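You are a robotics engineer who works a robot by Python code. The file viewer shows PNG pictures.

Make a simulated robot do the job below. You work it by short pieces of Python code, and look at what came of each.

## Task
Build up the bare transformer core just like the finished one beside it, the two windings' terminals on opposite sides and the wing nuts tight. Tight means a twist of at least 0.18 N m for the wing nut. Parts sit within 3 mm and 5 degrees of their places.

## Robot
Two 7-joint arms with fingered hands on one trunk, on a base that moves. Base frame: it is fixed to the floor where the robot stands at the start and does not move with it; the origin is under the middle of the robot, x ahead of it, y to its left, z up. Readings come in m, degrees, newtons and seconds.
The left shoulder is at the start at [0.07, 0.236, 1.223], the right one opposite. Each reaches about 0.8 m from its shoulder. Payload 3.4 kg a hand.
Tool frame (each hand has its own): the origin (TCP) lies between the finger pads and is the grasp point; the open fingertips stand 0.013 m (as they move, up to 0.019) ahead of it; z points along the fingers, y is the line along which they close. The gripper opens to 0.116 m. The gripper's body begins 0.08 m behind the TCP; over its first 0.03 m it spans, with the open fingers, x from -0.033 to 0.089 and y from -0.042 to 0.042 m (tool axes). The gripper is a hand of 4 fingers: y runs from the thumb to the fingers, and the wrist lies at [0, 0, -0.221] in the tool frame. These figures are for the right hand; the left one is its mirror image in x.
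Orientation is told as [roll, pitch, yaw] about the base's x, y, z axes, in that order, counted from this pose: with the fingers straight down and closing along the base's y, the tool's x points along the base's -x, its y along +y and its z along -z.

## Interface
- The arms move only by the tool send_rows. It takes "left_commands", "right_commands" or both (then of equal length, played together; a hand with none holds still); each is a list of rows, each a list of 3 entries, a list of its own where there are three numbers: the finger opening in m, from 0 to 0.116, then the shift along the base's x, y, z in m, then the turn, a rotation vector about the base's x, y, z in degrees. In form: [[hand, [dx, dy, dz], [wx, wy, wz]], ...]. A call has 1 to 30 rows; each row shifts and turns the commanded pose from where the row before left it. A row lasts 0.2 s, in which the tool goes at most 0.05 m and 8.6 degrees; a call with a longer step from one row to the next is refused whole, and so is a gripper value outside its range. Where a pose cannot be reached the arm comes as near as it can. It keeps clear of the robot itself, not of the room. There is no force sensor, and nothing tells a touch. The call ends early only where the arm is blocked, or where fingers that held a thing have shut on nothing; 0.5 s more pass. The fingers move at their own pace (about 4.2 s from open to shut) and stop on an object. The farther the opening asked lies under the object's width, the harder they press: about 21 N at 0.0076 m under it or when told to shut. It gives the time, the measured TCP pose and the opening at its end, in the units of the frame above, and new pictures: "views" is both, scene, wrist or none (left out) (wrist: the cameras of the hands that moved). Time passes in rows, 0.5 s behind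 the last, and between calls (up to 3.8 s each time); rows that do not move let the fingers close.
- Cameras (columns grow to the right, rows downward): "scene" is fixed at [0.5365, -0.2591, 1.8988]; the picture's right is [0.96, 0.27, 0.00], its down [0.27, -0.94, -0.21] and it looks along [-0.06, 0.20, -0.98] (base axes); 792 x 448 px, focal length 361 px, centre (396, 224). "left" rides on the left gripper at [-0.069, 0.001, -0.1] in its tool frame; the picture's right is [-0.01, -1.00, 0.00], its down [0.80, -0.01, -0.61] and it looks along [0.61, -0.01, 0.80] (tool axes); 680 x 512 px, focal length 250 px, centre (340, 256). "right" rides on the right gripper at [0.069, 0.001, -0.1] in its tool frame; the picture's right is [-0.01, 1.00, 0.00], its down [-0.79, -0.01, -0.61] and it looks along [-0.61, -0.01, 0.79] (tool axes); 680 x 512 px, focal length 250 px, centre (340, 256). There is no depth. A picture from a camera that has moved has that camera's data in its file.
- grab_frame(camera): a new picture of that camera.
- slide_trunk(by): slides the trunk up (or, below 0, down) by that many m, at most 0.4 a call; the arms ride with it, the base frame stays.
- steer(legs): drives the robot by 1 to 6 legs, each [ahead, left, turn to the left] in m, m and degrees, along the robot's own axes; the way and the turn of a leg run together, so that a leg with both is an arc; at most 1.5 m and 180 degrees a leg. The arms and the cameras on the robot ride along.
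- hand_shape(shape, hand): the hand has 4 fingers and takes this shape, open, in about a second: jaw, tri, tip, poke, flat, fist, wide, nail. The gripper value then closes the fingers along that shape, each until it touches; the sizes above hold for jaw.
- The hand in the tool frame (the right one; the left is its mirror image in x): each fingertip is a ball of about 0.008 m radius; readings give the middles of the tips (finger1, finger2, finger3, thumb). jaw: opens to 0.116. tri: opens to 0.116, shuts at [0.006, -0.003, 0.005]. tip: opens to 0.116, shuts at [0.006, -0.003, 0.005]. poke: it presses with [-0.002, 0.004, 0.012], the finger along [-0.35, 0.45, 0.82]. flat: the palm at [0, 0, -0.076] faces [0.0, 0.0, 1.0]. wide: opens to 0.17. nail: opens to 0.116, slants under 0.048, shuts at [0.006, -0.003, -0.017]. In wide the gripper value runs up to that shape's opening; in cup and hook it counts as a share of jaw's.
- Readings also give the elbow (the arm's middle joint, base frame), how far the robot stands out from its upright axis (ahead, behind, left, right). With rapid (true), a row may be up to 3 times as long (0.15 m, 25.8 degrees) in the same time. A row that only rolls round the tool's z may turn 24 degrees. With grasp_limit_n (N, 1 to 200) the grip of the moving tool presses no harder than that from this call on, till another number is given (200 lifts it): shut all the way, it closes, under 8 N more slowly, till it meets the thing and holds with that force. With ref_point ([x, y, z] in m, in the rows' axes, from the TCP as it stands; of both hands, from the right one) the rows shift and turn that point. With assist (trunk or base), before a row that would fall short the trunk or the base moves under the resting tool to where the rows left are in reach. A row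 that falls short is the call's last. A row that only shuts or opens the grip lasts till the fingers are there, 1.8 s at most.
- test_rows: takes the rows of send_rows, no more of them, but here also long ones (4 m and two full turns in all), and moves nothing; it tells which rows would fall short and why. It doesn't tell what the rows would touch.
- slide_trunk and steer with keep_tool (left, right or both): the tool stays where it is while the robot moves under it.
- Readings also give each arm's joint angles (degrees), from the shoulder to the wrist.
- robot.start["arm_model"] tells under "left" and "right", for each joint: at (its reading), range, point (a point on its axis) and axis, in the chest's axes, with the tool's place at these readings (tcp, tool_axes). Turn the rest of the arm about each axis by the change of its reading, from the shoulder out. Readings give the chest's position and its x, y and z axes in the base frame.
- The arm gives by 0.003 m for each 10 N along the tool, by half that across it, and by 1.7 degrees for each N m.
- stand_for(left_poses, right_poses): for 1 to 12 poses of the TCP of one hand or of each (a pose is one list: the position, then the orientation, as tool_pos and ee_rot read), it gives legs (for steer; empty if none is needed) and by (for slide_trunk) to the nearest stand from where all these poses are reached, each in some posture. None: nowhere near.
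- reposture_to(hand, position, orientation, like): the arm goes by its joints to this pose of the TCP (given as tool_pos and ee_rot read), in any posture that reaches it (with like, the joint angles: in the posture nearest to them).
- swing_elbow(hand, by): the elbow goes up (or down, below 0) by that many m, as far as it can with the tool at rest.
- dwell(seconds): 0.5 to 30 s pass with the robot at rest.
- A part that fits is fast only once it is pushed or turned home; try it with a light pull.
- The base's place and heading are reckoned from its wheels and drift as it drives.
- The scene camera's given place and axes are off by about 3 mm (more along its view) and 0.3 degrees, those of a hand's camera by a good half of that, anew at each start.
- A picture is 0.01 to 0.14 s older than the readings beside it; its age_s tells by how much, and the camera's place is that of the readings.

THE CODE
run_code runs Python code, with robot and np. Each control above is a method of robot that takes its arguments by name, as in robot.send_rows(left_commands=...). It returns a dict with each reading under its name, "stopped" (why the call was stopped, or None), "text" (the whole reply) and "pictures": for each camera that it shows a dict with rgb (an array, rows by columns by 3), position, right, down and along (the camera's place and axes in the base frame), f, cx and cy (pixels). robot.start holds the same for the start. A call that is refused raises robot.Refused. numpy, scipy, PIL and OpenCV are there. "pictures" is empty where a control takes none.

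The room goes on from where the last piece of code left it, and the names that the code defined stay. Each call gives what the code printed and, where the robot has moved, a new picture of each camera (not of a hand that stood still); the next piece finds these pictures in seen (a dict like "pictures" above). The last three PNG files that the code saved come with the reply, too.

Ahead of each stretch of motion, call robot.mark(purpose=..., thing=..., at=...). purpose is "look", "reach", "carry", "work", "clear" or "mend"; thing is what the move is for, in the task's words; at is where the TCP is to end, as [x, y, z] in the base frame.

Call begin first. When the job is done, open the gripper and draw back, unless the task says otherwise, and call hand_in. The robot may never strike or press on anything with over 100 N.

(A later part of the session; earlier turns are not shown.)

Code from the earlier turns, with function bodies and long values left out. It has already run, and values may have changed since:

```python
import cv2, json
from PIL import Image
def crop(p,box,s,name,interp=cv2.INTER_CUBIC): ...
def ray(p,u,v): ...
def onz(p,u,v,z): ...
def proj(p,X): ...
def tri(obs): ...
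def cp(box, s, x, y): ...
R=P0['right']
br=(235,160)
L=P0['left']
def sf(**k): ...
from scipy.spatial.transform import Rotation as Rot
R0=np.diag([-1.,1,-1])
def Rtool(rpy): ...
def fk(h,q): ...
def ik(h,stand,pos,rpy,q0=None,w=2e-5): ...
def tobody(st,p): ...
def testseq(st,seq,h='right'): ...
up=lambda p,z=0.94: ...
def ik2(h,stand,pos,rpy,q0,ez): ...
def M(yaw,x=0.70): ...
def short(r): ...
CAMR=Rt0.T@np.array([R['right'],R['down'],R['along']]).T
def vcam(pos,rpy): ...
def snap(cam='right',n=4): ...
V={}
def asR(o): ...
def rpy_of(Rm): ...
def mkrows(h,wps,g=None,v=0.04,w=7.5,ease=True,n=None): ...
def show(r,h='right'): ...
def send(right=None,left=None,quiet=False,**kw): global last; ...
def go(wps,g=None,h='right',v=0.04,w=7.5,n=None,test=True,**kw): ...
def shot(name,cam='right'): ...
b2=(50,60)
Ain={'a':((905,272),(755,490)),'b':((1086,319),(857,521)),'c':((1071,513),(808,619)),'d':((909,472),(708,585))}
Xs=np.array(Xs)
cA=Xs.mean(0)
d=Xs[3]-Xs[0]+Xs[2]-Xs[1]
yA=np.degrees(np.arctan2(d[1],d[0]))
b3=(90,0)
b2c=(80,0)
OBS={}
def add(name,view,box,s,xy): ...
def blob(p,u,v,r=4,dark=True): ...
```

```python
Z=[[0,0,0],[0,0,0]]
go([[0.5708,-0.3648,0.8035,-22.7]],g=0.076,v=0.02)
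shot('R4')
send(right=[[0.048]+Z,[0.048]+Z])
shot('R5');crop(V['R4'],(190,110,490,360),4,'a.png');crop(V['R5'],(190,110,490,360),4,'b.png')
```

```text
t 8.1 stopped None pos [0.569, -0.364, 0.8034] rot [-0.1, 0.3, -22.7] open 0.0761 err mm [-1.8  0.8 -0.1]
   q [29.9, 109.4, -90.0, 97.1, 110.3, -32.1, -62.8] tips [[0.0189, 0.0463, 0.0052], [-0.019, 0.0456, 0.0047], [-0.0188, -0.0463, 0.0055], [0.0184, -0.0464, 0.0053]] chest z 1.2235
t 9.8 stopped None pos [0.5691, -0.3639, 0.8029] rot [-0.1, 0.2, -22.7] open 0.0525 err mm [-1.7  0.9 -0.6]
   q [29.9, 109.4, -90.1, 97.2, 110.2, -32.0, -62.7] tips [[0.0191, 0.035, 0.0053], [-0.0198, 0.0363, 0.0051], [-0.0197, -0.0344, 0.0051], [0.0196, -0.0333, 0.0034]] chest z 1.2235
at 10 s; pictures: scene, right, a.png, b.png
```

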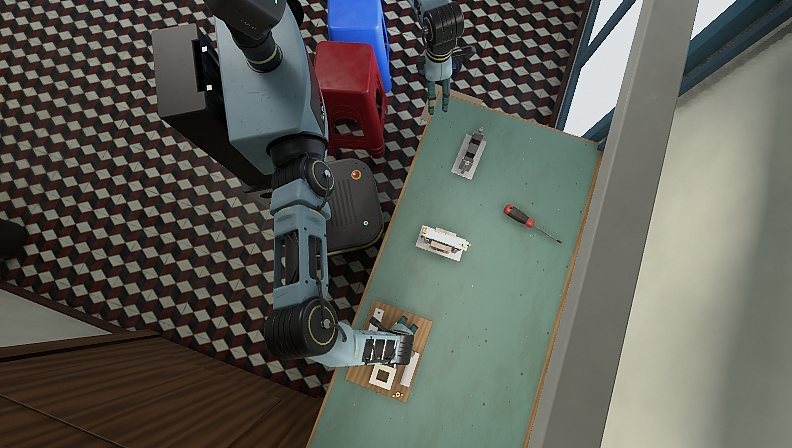

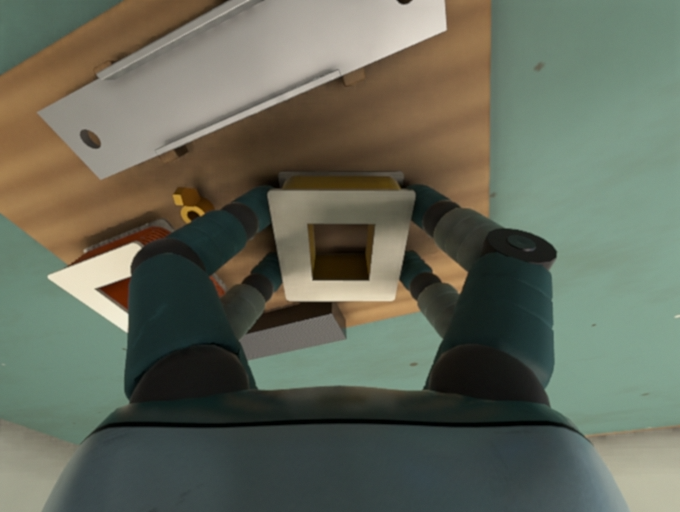

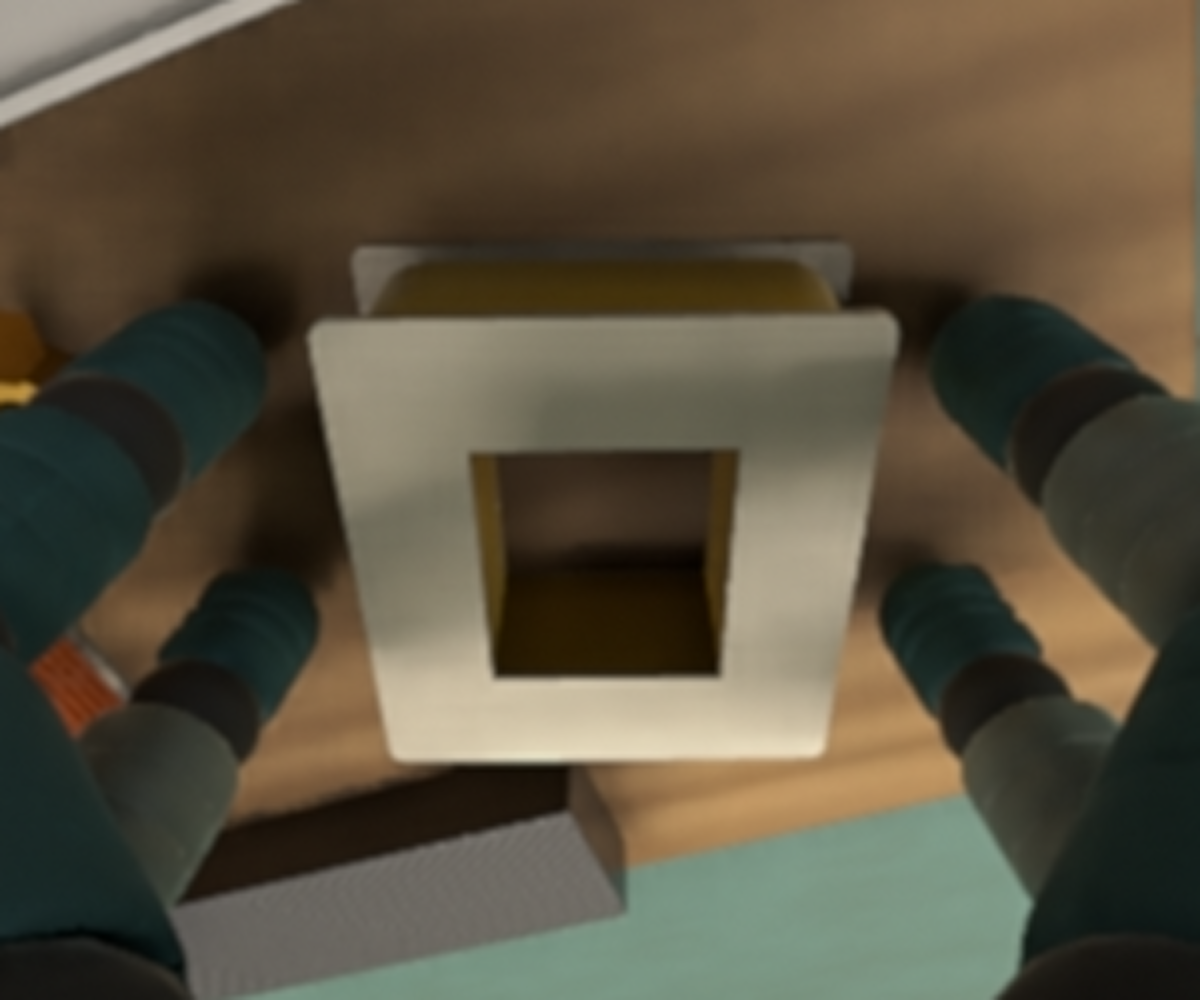

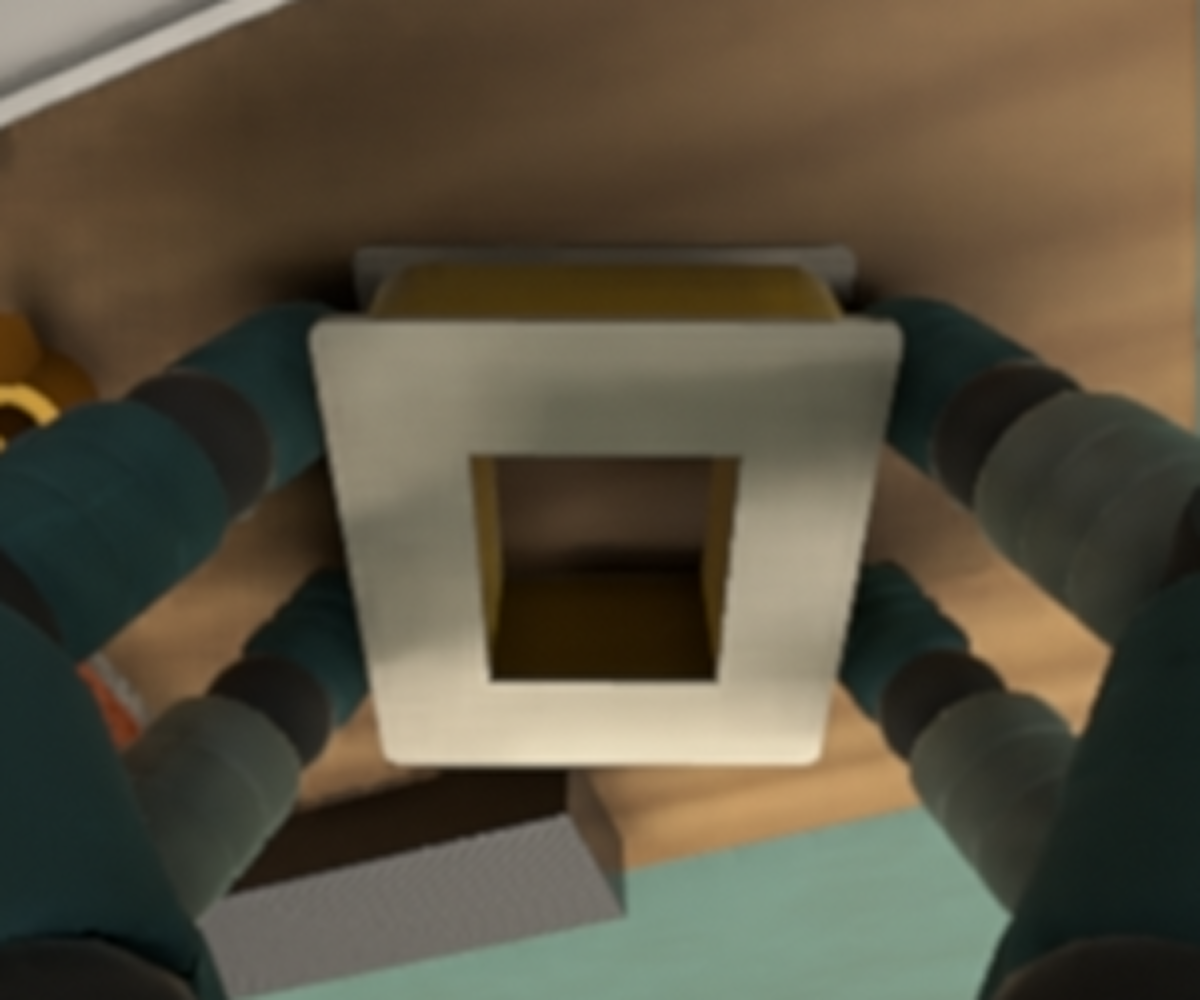

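```python
robot.mark(purpose='carry',thing='yellow winding',at=[0.64,0.247,0.817])
go([[0.572,-0.362,0.85,-24],[0.61,-0.27,0.925,-38],[0.685,-0.06,0.945,-65],[0.648,0.155,0.93,-90]],v=0.042)
shot('R6');crop(V['R6'],(170,0,510,320),4,'a.png')
```

```text
t 13.6 stopped None pos [0.6463, 0.1555, 0.9311] rot [0.1, -0.2, -90.1] open 0.0527 err mm [-1.7  0.5  1.1]
   q [51.0, 33.4, -50.4, 94.8, 58.1, -105.8, 73.4] tips [[0.0191, 0.035, 0.0053], [-0.0198, 0.0363, 0.0051], [-0.0197, -0.0344, 0.0051], [0.0196, -0.0333, 0.0034]] chest z 1.2227
at 14 s; pictures: scene, right, a.png
```

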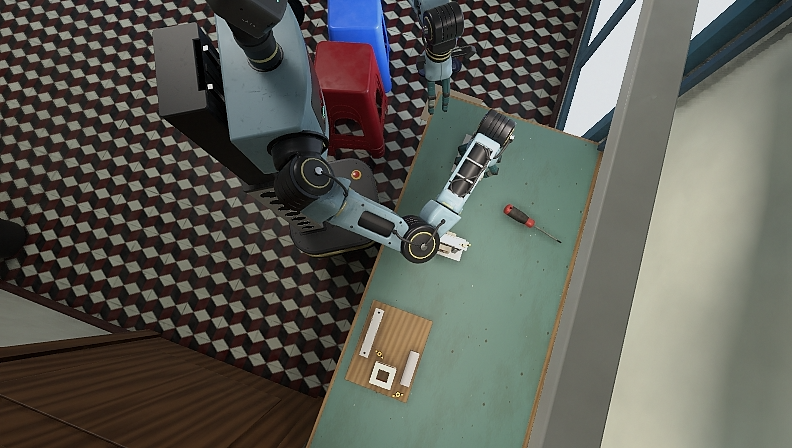

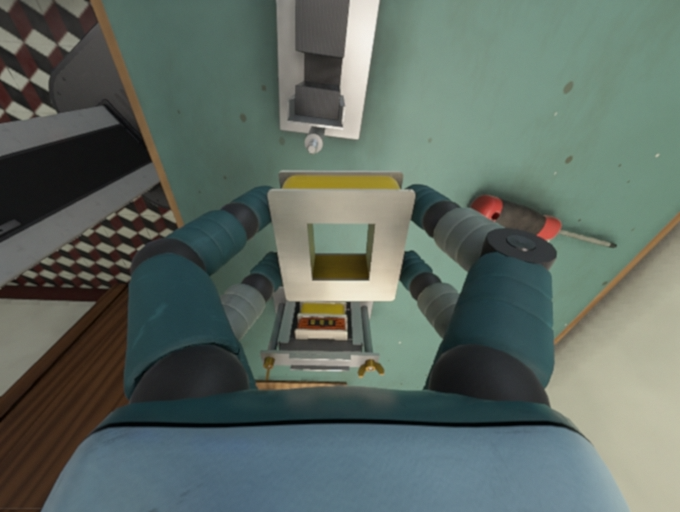

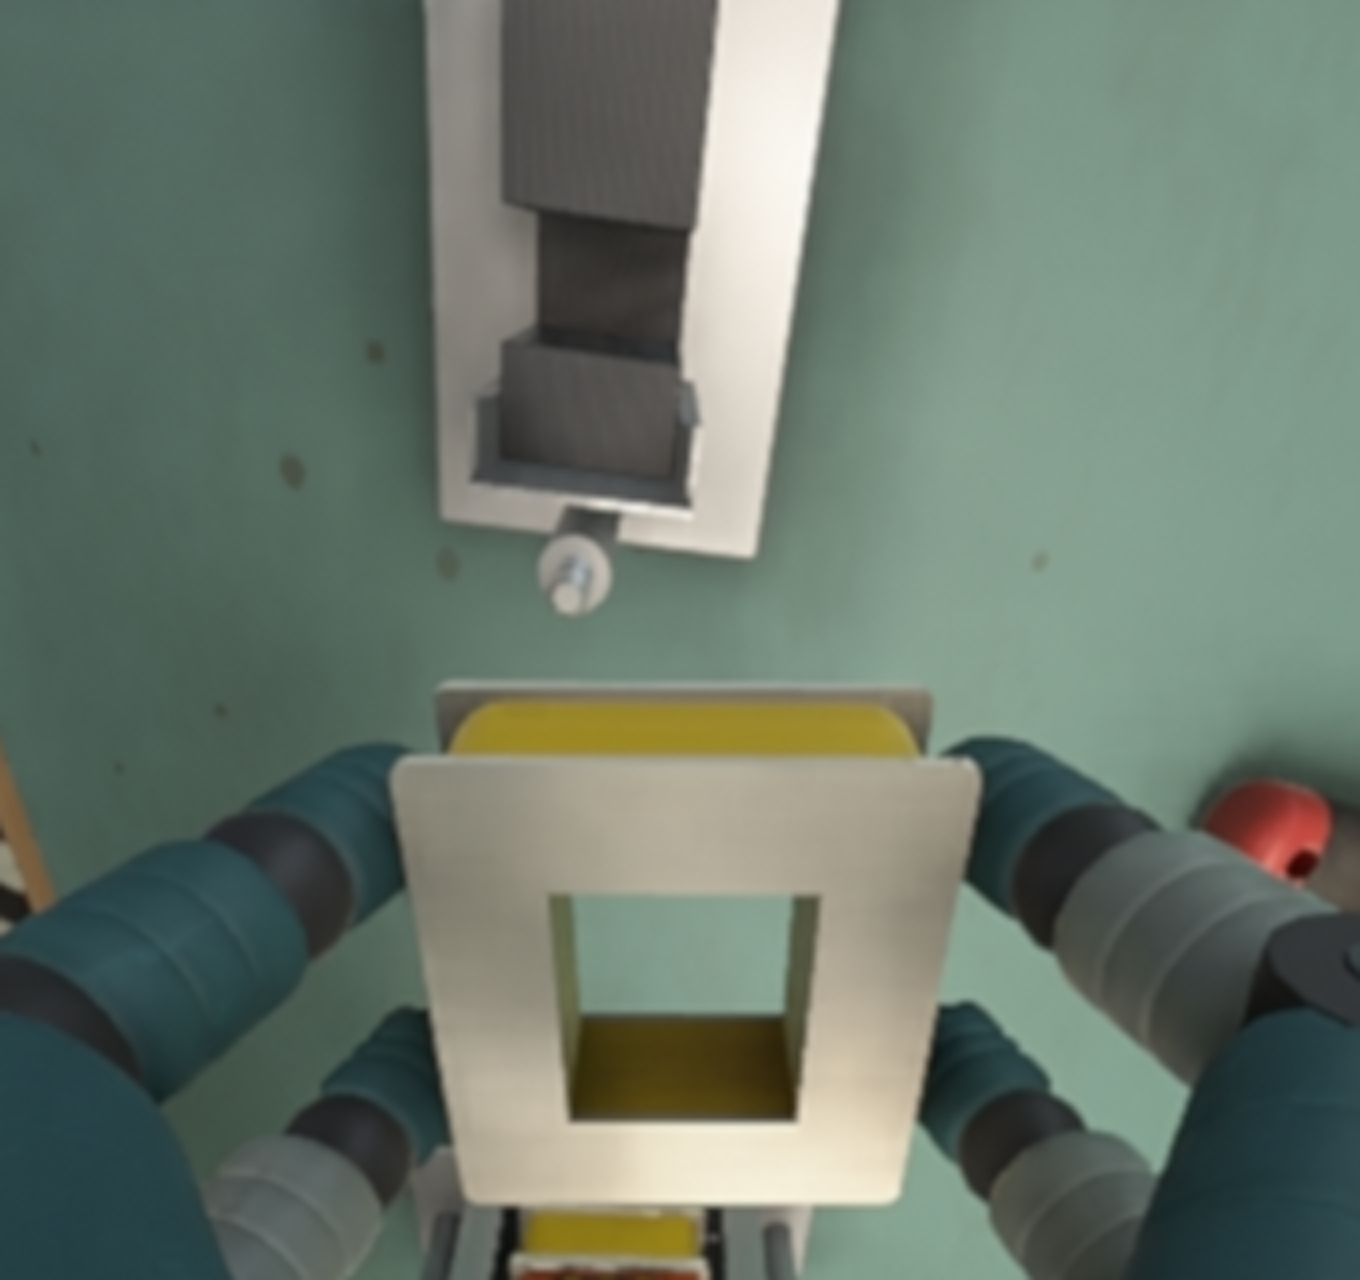

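```python
b6=(170,0)
print(onz(V['R6'],*cp(b6,4,567,597),0.874),onz(V['R6'],*cp(b6,4,441,519),0.784),onz(V['R6'],*cp(b6,4,757,559),0.784))
print(tri([(V['R6'],*cp(b6,4,567,597)),(V['L1'],*cp((390,0),7,1162,266))]))
go([[0.635,0.207,0.905,-97]],v=0.03)
shot('R7');crop(V['R7'],(210,0,470,280),5,'a.png')
```

```text
[0.6303 0.1849 0.874 ] [0.5936 0.1787 0.784 ] [0.6648 0.1698 0.784 ]
(array([0.6309, 0.1866, 0.8821]), [[-0.37, 0.8], [-0.18, -0.64]])
t 14.7 stopped None pos [0.6333, 0.2077, 0.9071] rot [-0.1, -0.1, -97.1] open 0.0527 err mm [-1.7  0.7  2.1]
   q [51.7, 23.6, -53.3, 86.3, 53.0, -103.5, 81.7] tips [[0.0191, 0.035, 0.0053], [-0.0198, 0.0363, 0.0051], [-0.0197, -0.0344, 0.0051], [0.0196, -0.0333, 0.0034]] chest z 1.2227
at 15 s; pictures: scene, right, a.png
```

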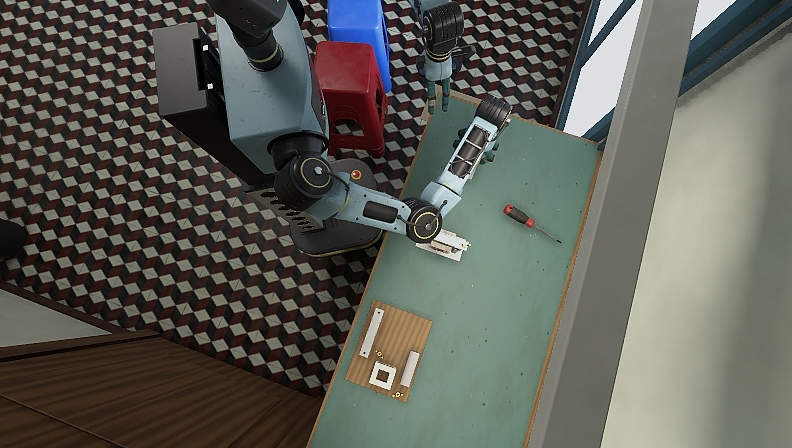

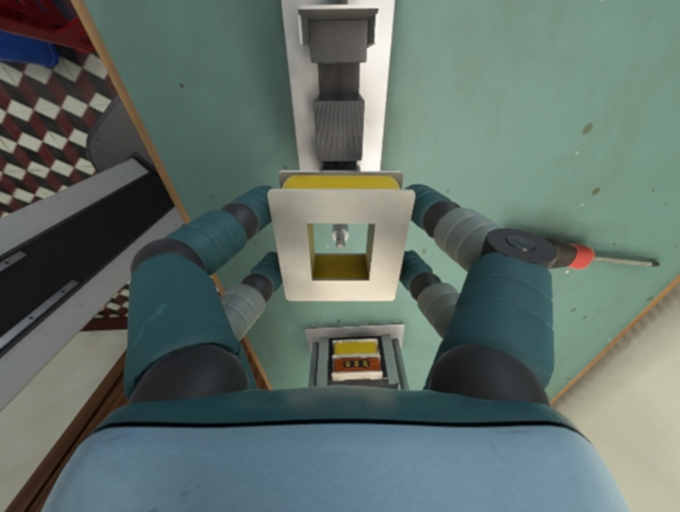

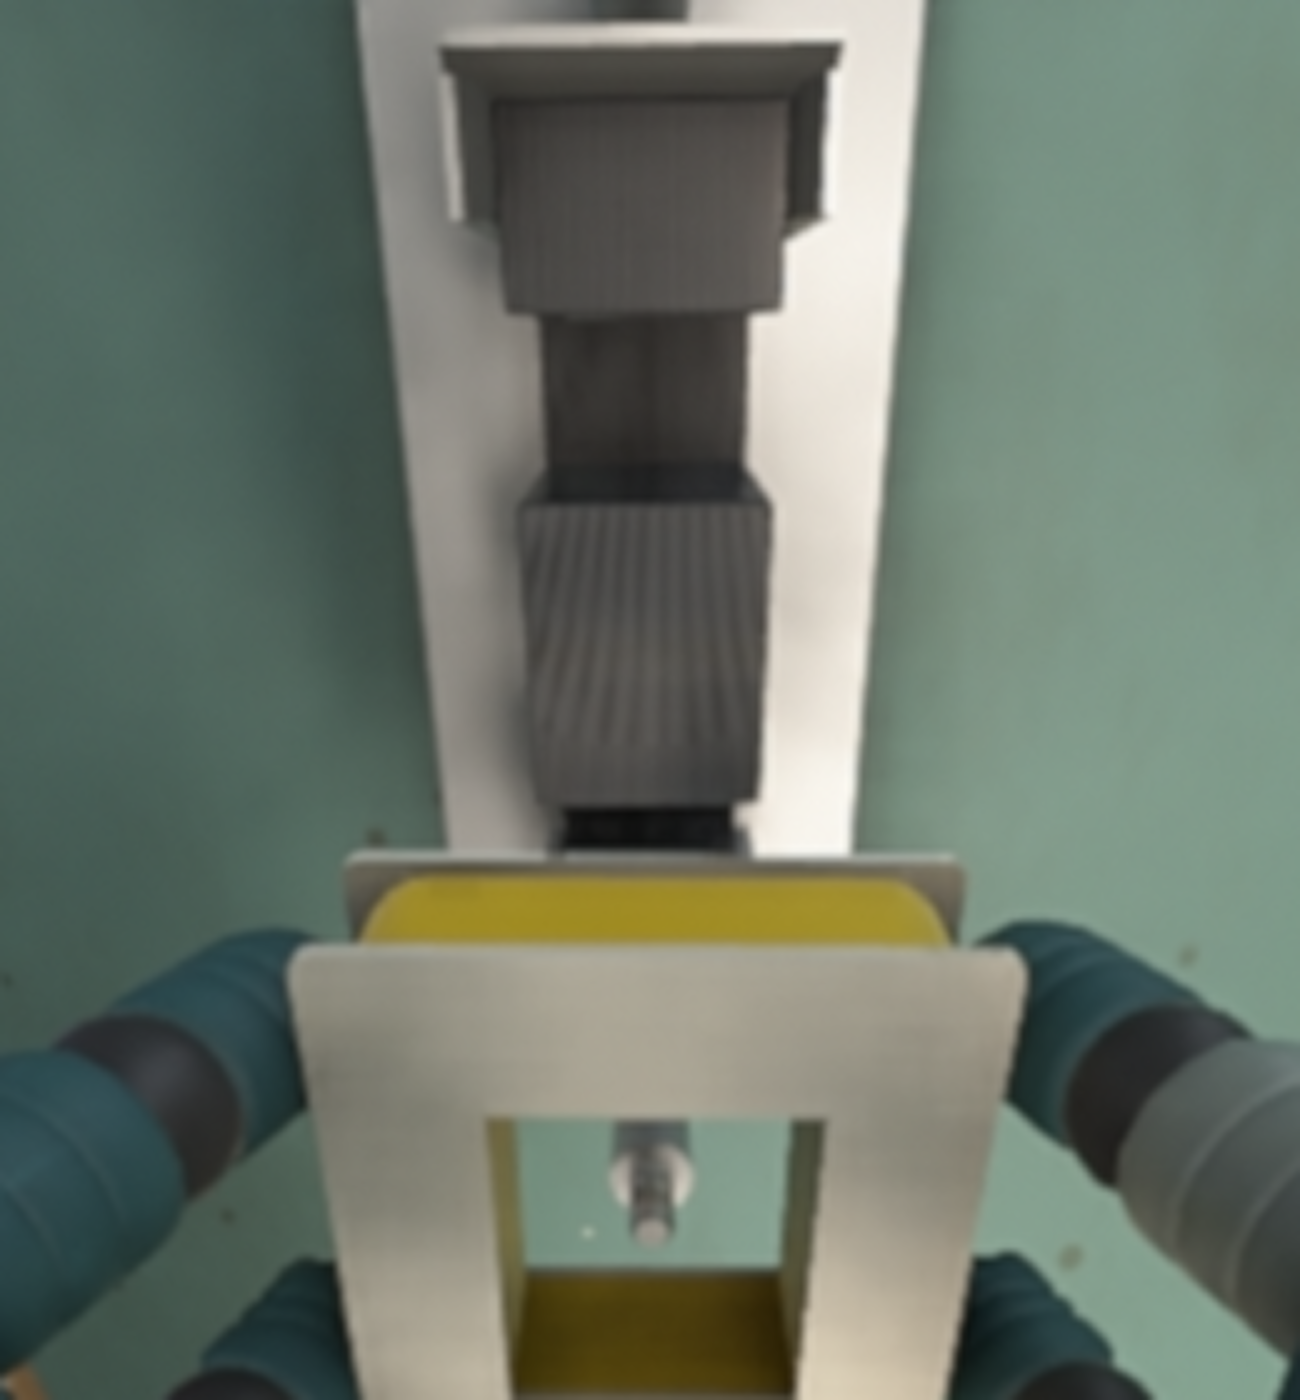

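```python
b7=(210,0)
for k,a,b in [('studN',(567,597),(652,1231)),('postN',(575,574),(652,1178)),('legA',(503,203),(536,805)),('legB',(697,230),(760,803))]:
    add(k,'R6',b6,4,a);add(k,'R7',b7,5,b);print(k,*tri([(V[v],*uv) for v,uv in OBS[k].items()]))
for k,a,b in [('s1',(375,352),(376,837)),('s2',(1040,561),(1188,955))]:
    OBS[k]={'R6':blob(V['R6'],*cp(b6,4,*a)),'R7':blob(V['R7'],*cp(b7,5,*b),r=3)};print(k,*tri([(V[v],*uv) for v,uv in OBS[k].items()]))
for z in (0.844,0.847,0.85):
    Xs=np.array([onz(V['R7'],*cp(b7,5,*a),z) for a in [(520,506),(773,504),(760,803),(536,805)]]);print(z,Xs.mean(0),np.linalg.norm(Xs[0]-Xs[1]),np.linalg.norm(Xs[1]-Xs[2]))
```

```text
studN [0.6312 0.1857 0.8767] [[0.96, -0.07], [-0.86, 0.17]]
postN [0.6313 0.186  0.8647] [[0.76, -0.05], [-0.69, 0.14]]
legA [0.6227 0.2313 0.8467] [[0.69, -0.02], [-0.61, 0.13]]
legB [0.6504 0.2281 0.8476] [[0.82, -0.11], [-0.75, 0.17]]
s1 [0.5837 0.2094 0.7769] [[0.49, 0.0], [-0.44, 0.08]]
s2 [0.7323 0.1676 0.779 ] [[0.8, -0.13], [-0.8, 0.16]]
0.844 [0.639 0.245 0.844] 0.028216917032850872 0.03250814316579438
0.847 [0.6391 0.2456 0.847 ] 0.027698858580595367 0.03191129843202829
0.85 [0.6392 0.2461 0.85  ] 0.027180800128339865 0.0313144536982622
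at 15 s; pictures: none, as the robot has not moved
```

```python
from scipy.ndimage import map_coordinates, gaussian_filter1d
def samp(im,uv):
    uv=np.asarray(uv);sh=uv.shape[:-1];c=[uv[...,1].ravel()-0.5,uv[...,0].ravel()-0.5]
    return np.stack([map_coordinates(im[...,k].astype(float),c,order=1,mode='nearest') for k in range(3)],-1).reshape(sh+(3,))
g=V['R7']['rgb'].mean(2)
for v in (110,120,130,140): print(g[v,358:370].round(),g[v,310:322].round())
g=V['R2']['rgb'].mean(2)
for v in (125,135,145): print(g[v,260:272].round(),g[v,226:238].round())
# straightness of the bench edge in L0 / board edge in R4
g=V['R4']['rgb'];pts=[]
for v in range(5,175,10):
    row=g[v,480:500,1]-g[v,480:500,0];d=np.diff(row);i=d.argmax();w=d[i-2:i+3];pts.append((v,480+1+(w*np.arange(i-2,i+3)).sum()/w.sum()))
pts=np.array(pts);print((pts[:,1]-np.polyval(np.polyfit(pts[:,0],pts[:,1],1),pts[:,0])).round(2))
g=L['rgb'].astype(float);pts=[]
for u in range(5,680,30):
    v0=int(49+u*(111-49)/680);col=g[v0-6:v0+5,u-2:u+3].mean(1);row=col[:,0]-col[:,1];d=np.diff(row);i=np.clip(d.argmax(),2,len(d)-3);w=d[i-2:i+3];pts.append((u,v0-6+1+(w*np.arange(i-2,i+3)).sum()/w.sum()))
pts=np.array(pts);print((pts[:,1]-np.polyval(np.polyfit(pts[:,0],pts[:,1],1),pts[:,0])).round(2))
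for k in ['R1','R2','R3','R4','R5','R6','R7']:
    p=V[k];Rt=Rtool(p['tool_rot']);print(k,Rt.T@(p['position']-p['tool_pos']),Rot.from_matrix(Rt.T@np.array([p['right'],p['down'],p['along']]).T@CAMR.T).as_rotvec(degrees=True),(p['tool_pos']-p['cmd']['p'])*1000,p['tool_rot']-rpy_of(p['cmd']['R']))
```

```text
[ 83.  79.  80.  84.  87. 105. 152. 195. 205. 204. 204. 205.] [105. 101.  96.  86.  74.  72.  67.  63.  71.  75.  69.  64.]
[ 82.  81.  76.  77.  82. 123. 179. 200. 200. 199. 201. 202.] [114. 111. 110. 104.  85.  70.  71.  76.  74.  69.  70.  76.]
[ 76.  82.  84.  80.  90. 146. 200. 214. 212. 211. 212. 213.] [117. 114. 111. 110. 103.  81.  69.  67.  69.  78.  82.  77.]
[ 72.  71.  73.  79. 128. 192. 216. 216. 214. 216. 216. 218.] [104.  99.  94.  89.  85.  79.  78.  85.  86.  83.  79.  81.]
[ 72.  71.  71.  70.  68.  76. 141. 210. 230. 227. 227. 226.] [231. 232. 232. 232. 208. 137.  76.  64.  62.  60.  59.  59.]
[ 70.  70.  71.  68.  72. 118. 185. 219. 224. 223. 223. 224.] [230. 231. 232. 232. 210. 140.  77.  64.  61.  59.  57.  57.]
[ 68.  69.  68.  66.  88. 154. 210. 224. 220. 219. 219. 218.] [229. 229. 231. 234. 216. 144.  74.  57.  56.  54.  52.  51.]
[-0.33 -0.24 -0.03  0.12  0.08  0.04  0.09  0.17  0.13  0.2   0.19  0.2
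  0.22 -0.23 -0.3  -0.19 -0.1 ]
[-0.2  -0.06  0.1   0.2  -0.01 -0.02  0.12 -0.14 -0.08  0.03  0.16 -0.03
 -0.01  0.06 -0.15 -0.09 -0.03  0.1   0.22 -0.06 -0.01  0.1  -0.2 ]
R1 [ 0.0686  0.0004 -0.1007] [-0.1305  0.1005  0.1093] [0. 0. 0.] [-0.  0.  0.]
R2 [ 0.0686  0.0006 -0.0999] [-0.0342  0.0579  0.0955] [-0.7  0.1  1. ] [ 0.   0.  -0.1]
R3 [ 0.0686 -0.0007 -0.1004] [0.0064 0.175  0.1288] [-1.5013  0.1404  0.4   ] [ 0.      0.1    -0.0507]
R4 [ 0.0693  0.0014 -0.1   ] [-0.1285 -0.0804  0.1989] [-1.8  0.8 -0.1] [-0.1  0.3 -0. ]
R5 [ 0.0691  0.0007 -0.1003] [-0.0464 -0.0067  0.0692] [-1.7  0.9 -0.6] [-0.1  0.2 -0. ]
R6 [ 0.0695  0.0011 -0.1004] [-0.0124  0.1282 -0.0533] [-1.7  0.5  1.1] [ 0.1 -0.2 -0.1]
R7 [ 0.0702  0.0017 -0.1004] [-0.0616  0.06    0.1125] [-1.7  0.7  2.1] [-0.1 -0.1 -0.1]
at 15 s; pictures: none, as the robot has not moved
```

```python
ks=['R1','R2','R3','R4','R5','R6','R7']
def camR(p): 
    M=np.array([p['right'],p['down'],p['along']]).T;u,s,vt=np.linalg.svd(M);return u@vt
CAMP=np.mean([Rtool(V[k]['tool_rot']).T@(V[k]['position']-V[k]['tool_pos']) for k in ks],0)
CAMR=Rot.from_matrix([Rtool(V[k]['tool_rot']).T@camR(V[k]) for k in ks]).mean().as_matrix()
PAR={};PRI={}
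def par(name,val,sig):
    PAR[name]=np.array(val,float);PRI[name]=(np.array(val,float),np.broadcast_to(np.array(sig,float),np.shape(val)).copy())
def rv(v):
    v=np.radians(v);return cv2.Rodrigues(np.array(v,float))[0]
par('ext',np.zeros(6),[.0017]*3+[.18]*3);par('intr',[0,0,0],[0.05,0.35,0.35])
def addview(k):
    p=V[k];R1=Rtool(p['tool_rot']);R2=camR(p)@CAMR.T;Rm=Rot.from_matrix([R1,R2]).mean().as_matrix()
    p['T']=(0.5*(p['tool_pos']+p['position']-Rm@CAMP),Rm);par('v'+k,np.zeros(6),[.0003]*3+[.06]*3)
def tool(k,P=None):
    P=P or PAR;t,Rm=V[k]['T'];d=P['v'+k];return t+d[:3],rv(d[3:])@Rm
def cam(k,P=None):
    P=P or PAR;t,Rm=tool(k,P) if isinstance(k,str) else k;e=P['ext'];A_=Rm@rv(e[3:])@CAMR;i=P['intr']
    return dict(position=t+Rm@(CAMP+e[:3]),right=A_[:,0],down=A_[:,1],along=A_[:,2],f=250.4+i[0],cx=340+i[1],cy=256+i[2])
def rect(a,b,z,pre,x0=0,cut=0.0015):
    return {pre+'+x':[[x0+a,-b+cut,z],[x0+a,b-cut,z]],pre+'-x':[[x0-a,-b+cut,z],[x0-a,b-cut,z]],pre+'+y':[[x0-a+cut,b,z],[x0+a-cut,b,z]],pre+'-y':[[x0-a+cut,-b,z],[x0+a-cut,-b,z]]}
# object frames: origin at the bottom centre, x along the long axis, z up
def m_wind(P):
    A_,B_,a,b,h,t=P['dW'];return {**rect(A_,B_,h,'o',cut=.003),**rect(a,b,h,'i'),**rect(a,b,0,'ib'),**rect(A_,B_,0,'ob',cut=.003)}
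def m_yoke(P):
    a,b,h=P['dY'];return {**rect(a,b,h,'t'),**rect(a,b,0,'b')}
def m_clamp(P):
    a,b,hx=P['dC'];return {**rect(a,b,0,'t'),'e++':[[.045,b,0],[a-.001,b,0]],'e+-':[[.045,-b,0],[a-.001,-b,0]],'e-+':[[-.045,b,0],[-a+.001,b,0]],'e--':[[-.045,-b,0],[-a+.001,-b,0]],'h+':[hx,0,0],'h-':[-hx,0,0]}
def m_core(P):
    a,b,h,xi,xo,hb,pa,pb,sx,zs,zp=P['dK']
    return {**rect(a,b,h,'c'),**rect((xo-xi)/2,b,h,'f',(xo+xi)/2),**rect((xo-xi)/2,b,h,'n',-(xo+xi)/2),**rect(pa,pb,0,'p'),**rect((xi-a)/2,b,hb,'wf',(xi+a)/2,.003),**rect((xi-a)/2,b,hb,'wn',-(xi+a)/2,.003),
     's+':[sx,0,zs],'s-':[-sx,0,zs],'q+':[sx,0,zp],'q-':[-sx,0,zp]}
def flat(name,z): return lambda P,k:(np.r_[P[name][:2],P[z][0]],rv([0,0,P[name][2]]))
def inhand(name):
    def f(P,k):
        t,Rm=tool(k,P) if isinstance(k,str) else k;Rm=Rm@R0;return t+Rm@P[name][:3],Rm@rv(P[name][3:])
    return f
OBJ={'A':(m_wind,flat('A','zb')),'B':(m_wind,flat('B','zb')),'Y':(m_yoke,flat('Y','zb')),'C':(m_clamp,flat('C','zc')),'K':(m_core,flat('K','zk')),'Ah':(m_wind,inhand('Ah'))}
par('zb',[.787],.01);par('zc',[.799],.01);par('zk',[.783],.01);par('zt',[.780],.01)
par('dW',[.0315,.0295,.0165,.0145,.022,.001],.003);par('dY',[.048,.014,.015],.003);par('dC',[.072,.0135,.0605],.003)
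par('dK',[.0155,.0135,.065,.033,.049,.016,.072,.036,.0605,.093,.081],.004)
for n_,v_ in dict(A=[.5704,-.3648,-22.7],B=[.5575,-.4785,-2.5],Y=[.6275,-.440,86],C=[.4927,-.3738,86.1],K=[.6391,.2456,83]).items(): par(n_,v_,[.01,.01,5])
par('Ah',[.0015,-.0005,-.016,0,0,0],[.005,.005,.005,3,3,3])
def world(o,k,P=None):
    P=P or PAR;m,f=OBJ[o];t,Rm=f(P,k);return {e:np.array(x)@Rm.T+t for e,x in m(P).items()}
def overlay(k,objs,box,s,name,gam=1):
    x0,y0,x1,y1=box;im=cv2.resize(V[k]['rgb'][y0:y1,x0:x1].astype(np.float32),None,fx=s,fy=s,interpolation=cv2.INTER_CUBIC).clip(0,255);im=(255*(im/255)**gam).astype(np.uint8).copy();c=cam(k)
    tp=lambda q:tuple(int(round(x)) for x in ((np.array(q)-[x0,y0])*s-0.5)*16)
    for o in objs:
        for e,X in world(o,k).items():
            uv=proj(c,X)
            if np.abs(uv).max()>3000: continue
            if uv.ndim==1: cv2.circle(im,tp(uv),40,(255,0,0),-1,cv2.LINE_AA,4)
            else:
                for i in range(len(uv)-1): cv2.line(im,tp(uv[i]),tp(uv[i+1]),(255,0,0),1,cv2.LINE_AA,4)
            for q in EDG.get((k,o),{}).get(e,[]): cv2.circle(im,tp(q),24,(0,255,255),-1,cv2.LINE_AA,4)
    Image.fromarray(im).save(name)
EDG={};SPEC={};MPT={}
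for k in ks: addview(k)
overlay('R2',['A','B','Y','C'],(40,0,360,240),4,'a.png');overlay('R4',['A','B','Y','C'],(20,0,470,370),3,'b.png');overlay('R7',['K','Ah'],(230,0,450,310),4,'c.png')
```

```text
at 15 s; pictures: a.png, b.png, c.png
```

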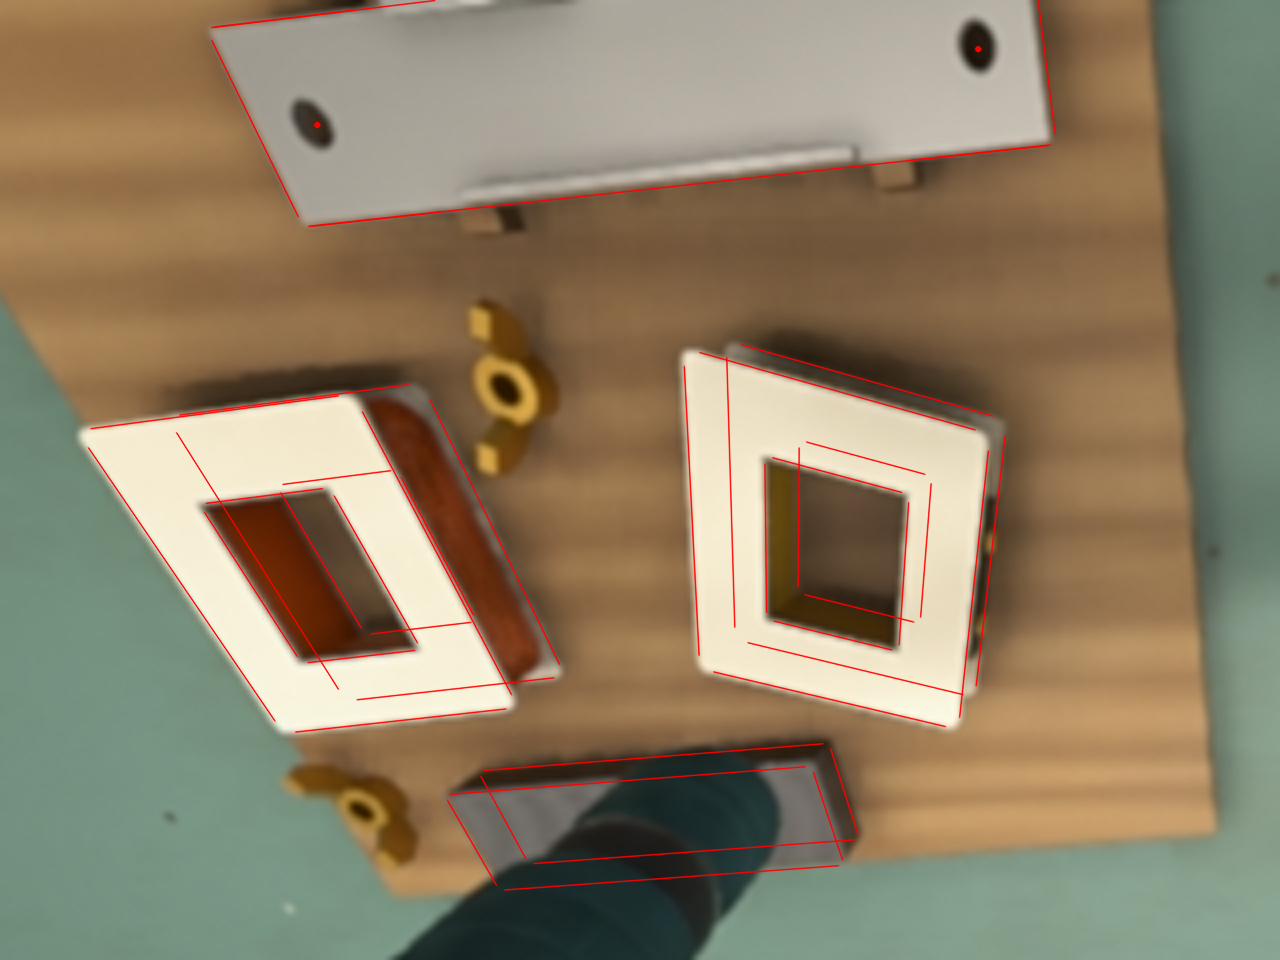

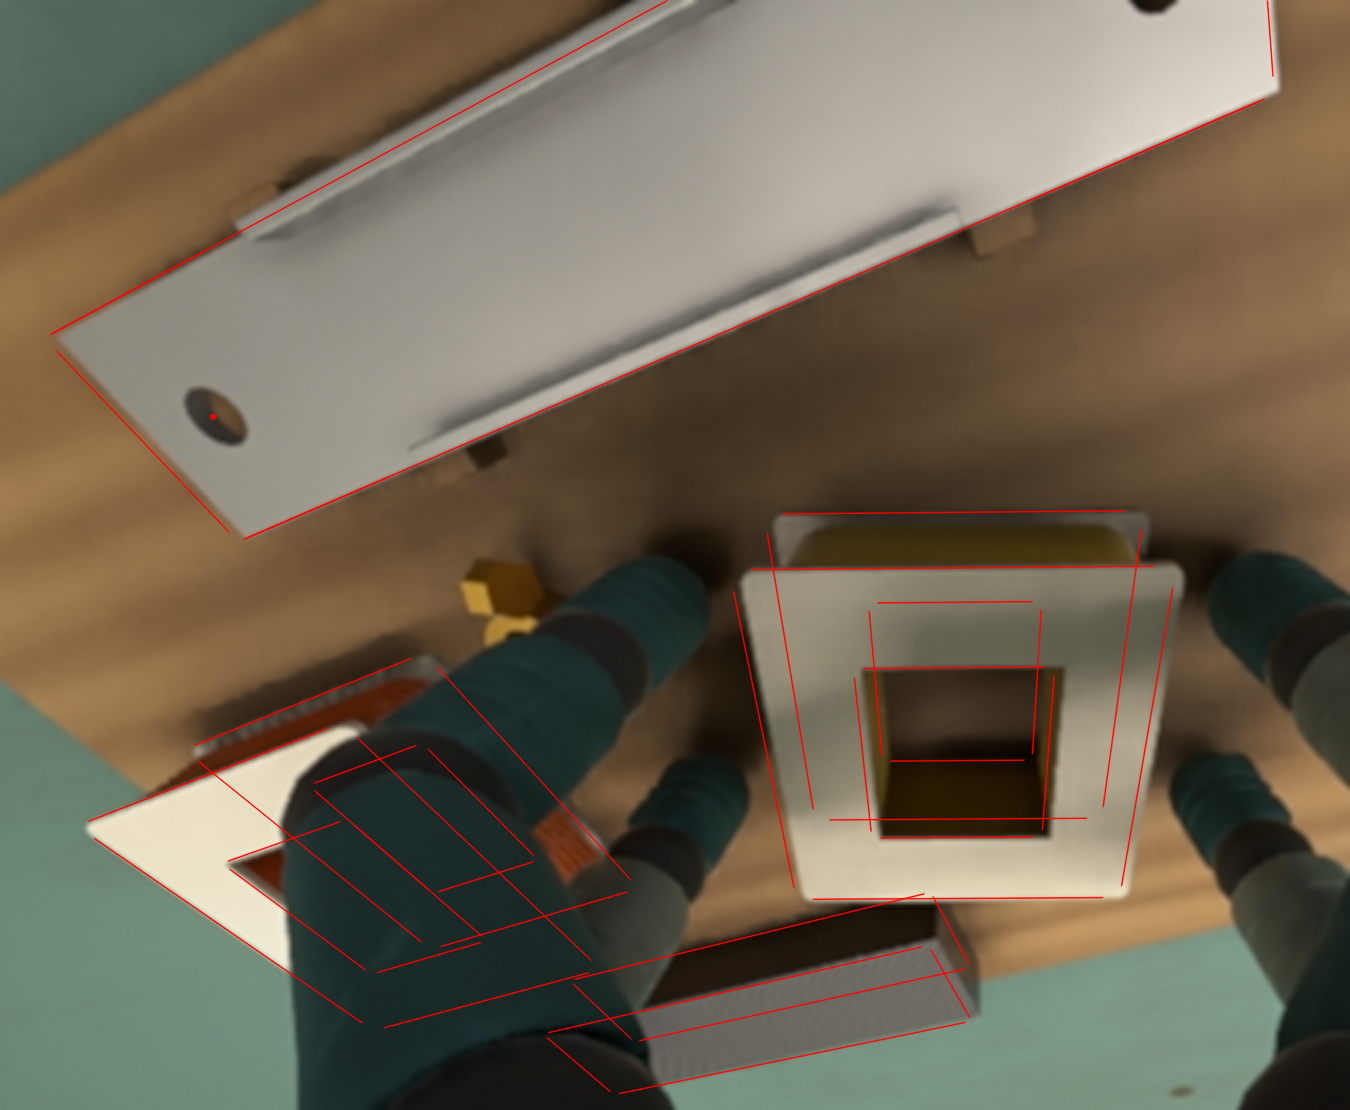

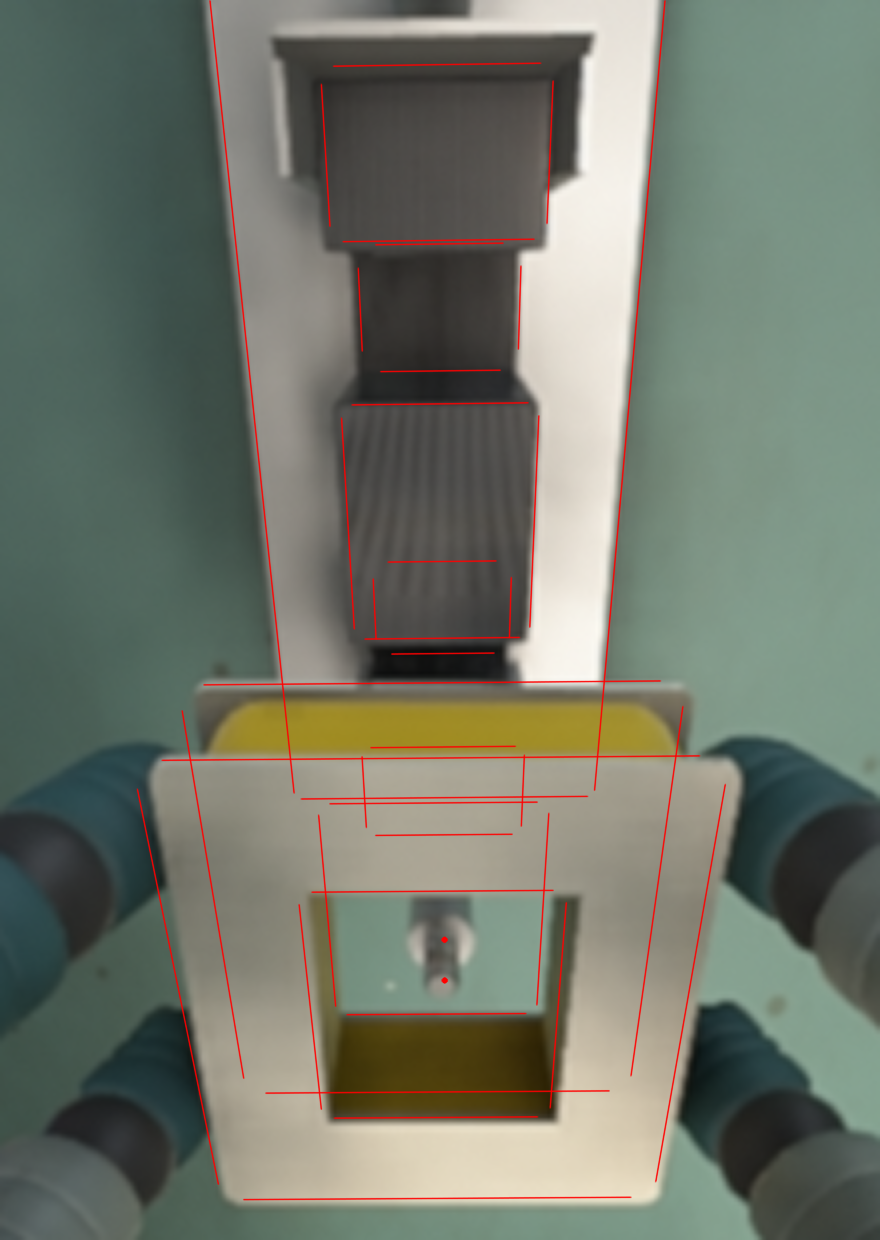

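```python
def find_edge(im,uv,nrm,rng,sign=0,tang=None):
    s=np.arange(-rng-2,rng+2.01,0.25);out=[]
    for q,n in zip(uv,nrm):
        if not(2<q[0]<678 and 2<q[1]<510): continue
        t=np.array([n[1],-n[0]])
        pr=samp(im,q+s[:,None,None]*n+np.array([-1,0,1.] if tang is None else tang)[None,:,None]*t).mean(1)@[.3,.59,.11]
        d=gaussian_filter1d(pr,2,order=1);a=np.abs(d) if sign==0 else d*sign;m=np.abs(s)<=rng
        i=np.where(m)[0][a[m].argmax()]
        if a[i]<0.6 or a[i]<a[i-1] or a[i]<a[i+1]: continue
        w=np.clip(d[i-5:i+6]*np.sign(d[i])-0.5*a[i],0,None);out.append(q+n*(w*s[i-5:i+6]).sum()/w.sum())
    return np.array(out).reshape(-1,2)
def measure(keys=None,rng=2.5):
    for (k,o),sp in SPEC.items():
        if keys and (k,o) not in keys and k not in keys: continue
        W=world(o,k);c=cam(k);EDG[(k,o)]={}
        for it in sp:
            e,t0,t1,sg=(it,0,1,0) if isinstance(it,str) else (tuple(it)+(0,))[:4]
            X=W[e]
            if len(X)==2:
                a,b=proj(c,[X[0]+t0*(X[1]-X[0]),X[0]+t1*(X[1]-X[0])]);n=int(np.clip(np.linalg.norm(b-a)/3,3,14));d=(b-a)/np.linalg.norm(b-a)
                pts=find_edge(V[k]['rgb'],a+(b-a)*np.linspace(0,1,n)[:,None],[np.array([-d[1],d[0]])]*n,rng,sg)
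            else:
                uv=proj(c,X);mid=(uv[1:]+uv[:-1])/2;d=np.diff(uv,axis=0);d/=np.linalg.norm(d,axis=1)[:,None];nn=np.c_[-d[:,1],d[:,0]];nn*=np.sign(((mid-uv[:-1].mean(0))*nn).sum(1))[:,None]
                tt=(np.arange(len(mid))+.5)/len(mid);m=((tt-t0)%1)<=(t1-t0)
                pts=find_edge(V[k]['rgb'],mid[m],nn[m],rng,sg,tang=[0.])
            if len(pts): EDG[(k,o)][e]=np.r_[EDG[(k,o)].get(e,np.zeros((0,2))),pts]
def edge_res(uv,pts):
    if len(uv)==2:
        d=uv[1]-uv[0];d=d/np.linalg.norm(d);return (pts-uv[0])@[-d[1],d[0]]
    mid=(uv[1:]+uv[:-1])/2;i=((pts[:,None]-mid[None])**2).sum(2).argmin(1);d=uv[i+1]-uv[i];d/=np.linalg.norm(d,axis=1)[:,None];return ((pts-uv[i])*np.c_[-d[:,1],d[:,0]]).sum(1)
FP={}
def resid_view(k,P,det=False):
    c=cam(k,P);out=[]
    for (kk,o) in sorted(set(EDG)|set(MPT)):
        if kk!=k: continue
        W=world(o,k,P)
        for e,pts in EDG.get((k,o),{}).items():
            r=edge_res(proj(c,W[e]),pts);out.append(((o,e),r,0.25*np.sqrt(len(r)/(2 if len(W[e])==2 else 4))))
        for e,uv in MPT.get((k,o),{}).items(): out.append(((o,e),proj(c,W[e])-uv,0.3))
    for n,ob in FP.items():
        if k in ob: out.append(((n,''),proj(c,np.r_[P[n][:2],P['zt'][0]] if len(P[n])==2 else P[n])-ob[k],0.3))
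    if det: return out
    return np.concatenate([np.sign(r)*0.4*np.sqrt(np.log1p((r/0.4)**2))/s for _,r,s in out]) if out else np.zeros(0)
def solve(free=None,views=None,it=6):
    views=views or sorted({k for k,_ in list(EDG)+list(MPT)}|{k for ob in FP.values() for k in ob})
    free=free or [n for n in PAR if not(n[0]=='v' and n[1:] in V and n[1:] not in views)]
    idx=[(n,i) for n in free for i in range(len(PAR[n]))];sig=np.array([PRI[n][1][i] for n,i in idx])
    for _ in range(it):
        H=np.eye(len(idx));gv=np.array([(PAR[n][i]-PRI[n][0][i]) for n,i in idx])/sig;cost=gv@gv
        for k in views:
            class T(dict):
                def __getitem__(s,n): used.add(n);return dict.__getitem__(s,n)
            used=set();r=resid_view(k,T(PAR));js=[j for j,(n,i) in enumerate(idx) if n in used];J=np.zeros((len(r),len(js)))
            for a,j in enumerate(js):
                n,i=idx[j];P=dict(PAR);P[n]=PAR[n].copy();P[n][i]+=1e-4*sig[j];J[:,a]=(resid_view(k,P)-r)/1e-4
            raw=np.concatenate([x for _,x,s in resid_view(k,PAR,True)]) if len(r) else r;sc=np.concatenate([np.full(len(x),s) for _,x,s in resid_view(k,PAR,True)]) if len(r) else r
            ra=np.maximum(np.abs(raw),1e-6);dr=(ra/(1+(ra/.4)**2))/(0.4*np.sqrt(np.log1p((ra/.4)**2)));J=J/dr[:,None];w=1/(1+(raw/.4)**2)
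            H[np.ix_(js,js)]+=J.T@(J*w[:,None]);gv[js]+=J.T@(w*raw/sc);cost+=r@r
        dx=-np.linalg.solve(H,gv)
        for j,(n,i) in enumerate(idx): PAR[n][i]+=dx[j]*sig[j]
    sd=np.sqrt(np.diag(np.linalg.inv(H)))*sig
    global SD;SD={}
    for j,(n,i) in enumerate(idx): SD.setdefault(n,[]).append(sd[j])
    return cost
def rep(names): 
    for n in names: print(n,PAR[n],'+-',np.array(SD.get(n,[0])))
def resrep(views,th=0.3):
    for k in views: print(k,[(o+':'+e,round(float(np.median(r)),2) if len(r)>2 else r.round(1).tolist()) for (o,e),r,s in resid_view(k,PAR,True) if np.median(np.abs(r))>th])
top8=['o+x','o-x','o+y','o-y','i+x','i-x','i+y','i-y']
for k in ('R2','R3','R4'): SPEC[(k,'A')]=list(top8)+[('ob-x',0.1,0.9)]
SPEC[('R2','B')]=list(top8)+['ob+y']
SPEC[('R3','B')]=['o-x',('o-y',0,.15)];SPEC[('R4','B')]=[('o-x',0,.9),('o-y',0,.4)]
SPEC[('R2','C')]=[('t+x',0,.6),'t-x','e+-','e--','e-+'];SPEC[('R3','C')]=[('t+x',0,.6),'t-x','e+-','e--','e-+'];SPEC[('R4','C')]=[('t+x',0,.25),'t-x','e+-','e--','e-+']
SPEC[('R2','Y')]=[('t+y',0,.4),'t+x',('t-x',.3,1)];SPEC[('R3','Y')]=[('t+y',.45,1),'t+x',('t-y',.45,1)];SPEC[('R4','Y')]=[('t+y',.5,1),'t+x',('t-y',.5,1)]
for k in ('R5','R6','R7'): SPEC[(k,'Ah')]=list(top8)+([] if k=='R5' else [('ib+x',0,1),('ib+y',.5,1),('ib-y',.5,1)])
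SPEC[('R6','K')]=[('c+y',0,.6),('c-y',0,.6),'c-x','n+x',('n-y',.7,1),('p+y',0,.5),('p-y',0,.5),('p-x',0,.3),('p-x',.75,1),'wn+y','wn-y']
SPEC[('R7','K')]=['c+y','c-y','c-x','c+x',('f-x',0,1),('f-y',0,.2),('f+y',0,.2),('p+y',.3,.9),('p-y',.3,.9),'wf+y','wf-y','wf-x']
for k in ('R6','R7'): MPT[(k,'K')]={'s-':OBS['studN'][k],'q-':OBS['postN'][k]}
for k in ('R2','R3'): MPT[(k,'C')]={'h-':OBS['hR'][k],'h+':OBS['hL'][k]}
PAR['Ah'][1]=0.001;PAR['vR4'][:2]=[-0.0004,-0.0008];PAR['dK'][3]=.032;PAR['dK'][4]=.048
for i in range(2):
    measure(rng=3 if i==0 else 1.5);print(solve())
rep(['ext','intr','zb','zc','zk','dW','dY','dC','dK','A','B','Y','C','K','Ah']+['v'+k for k in ks[1:]]);resrep(ks[1:])
```

```text
197.85420622667675
171.06403868625827
ext [-0.0014  0.0002 -0.     -0.2242 -0.0314 -0.0121] +- [0.0011 0.0012 0.0016 0.0625 0.097  0.1607]
intr [ 0.0008 -0.0865  0.027 ] +- [0.0499 0.29   0.3337]
zb [0.7871] +- [0.0016]
zc [0.7998] +- [0.0016]
zk [0.7841] +- [0.0027]
dW [0.0315 0.0294 0.0163 0.0145 0.0226 0.001 ] +- [0.0001 0.0001 0.0001 0.0001 0.0002 0.003 ]
dY [0.0483 0.0142 0.0148] +- [0.0002 0.0001 0.0005]
dC [0.0707 0.0132 0.0604] +- [0.0003 0.0001 0.0002]
dK [0.0159 0.0139 0.0648 0.0323 0.049  0.0147 0.0719 0.0357 0.06   0.0934
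 0.0809] +- [0.0001 0.0001 0.0017 0.0003 0.004  0.0018 0.0006 0.0003 0.0005 0.0018
 0.0018]
A [  0.5721  -0.3636 -22.5629] +- [0.0012 0.0012 0.1943]
B [ 0.5591 -0.4763 -2.4539] +- [0.0014 0.0014 0.2339]
Y [ 0.6284 -0.4378 86.6838] +- [0.0015 0.0014 0.3061]
C [ 0.4946 -0.3724 86.1903] +- [0.0012 0.0012 0.1664]
K [ 0.639   0.2438 82.9697] +- [0.0012 0.0012 0.181 ]
Ah [ 0.0026  0.0012 -0.0152  0.0062 -0.3359 -0.8329] +- [0.0012 0.0012 0.0016 0.1501 0.1648 0.1874]
vR2 [ 0.0001  0.0001 -0.0001  0.0209 -0.0322 -0.0151] +- [0.0003 0.0003 0.0003 0.052  0.0544 0.0416]
vR3 [-0.0001  0.0001  0.0002  0.0093  0.0197  0.0295] +- [0.0002 0.0002 0.0002 0.0512 0.0539 0.0411]
vR4 [-0.0001 -0.0001 -0.0001  0.0004  0.012  -0.0084] +- [0.0002 0.0002 0.0003 0.0467 0.0529 0.0403]
vR5 [ 0.  0.  0. -0. -0.  0.] +- [0.0003 0.0003 0.0003 0.06   0.06   0.06  ]
vR6 [ 0.0001  0.      0.0001  0.0007 -0.0211 -0.0009] +- [0.0002 0.0003 0.0003 0.0591 0.0526 0.0555]
vR7 [-0.0001 -0.     -0.0001 -0.0027  0.0183 -0.004 ] +- [0.0002 0.0003 0.0003 0.0573 0.0516 0.0561]
R2 [('A:i+y', 0.31), ('B:o+y', -0.38), ('B:i+y', 0.39), ('B:i-y', -0.39)]
R3 [('A:i-x', -0.39), ('A:ob-x', 0.83)]
R4 [('A:i-x', -0.42), ('A:ob-x', -0.27)]
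R5 [('Ah:o-x', 1.16)]
R6 [('Ah:o-x', -0.3)]
R7 [('Ah:o-x', -0.47), ('K:c+y', -0.18)]
at 15 s; pictures: none, as the robot has not moved
```

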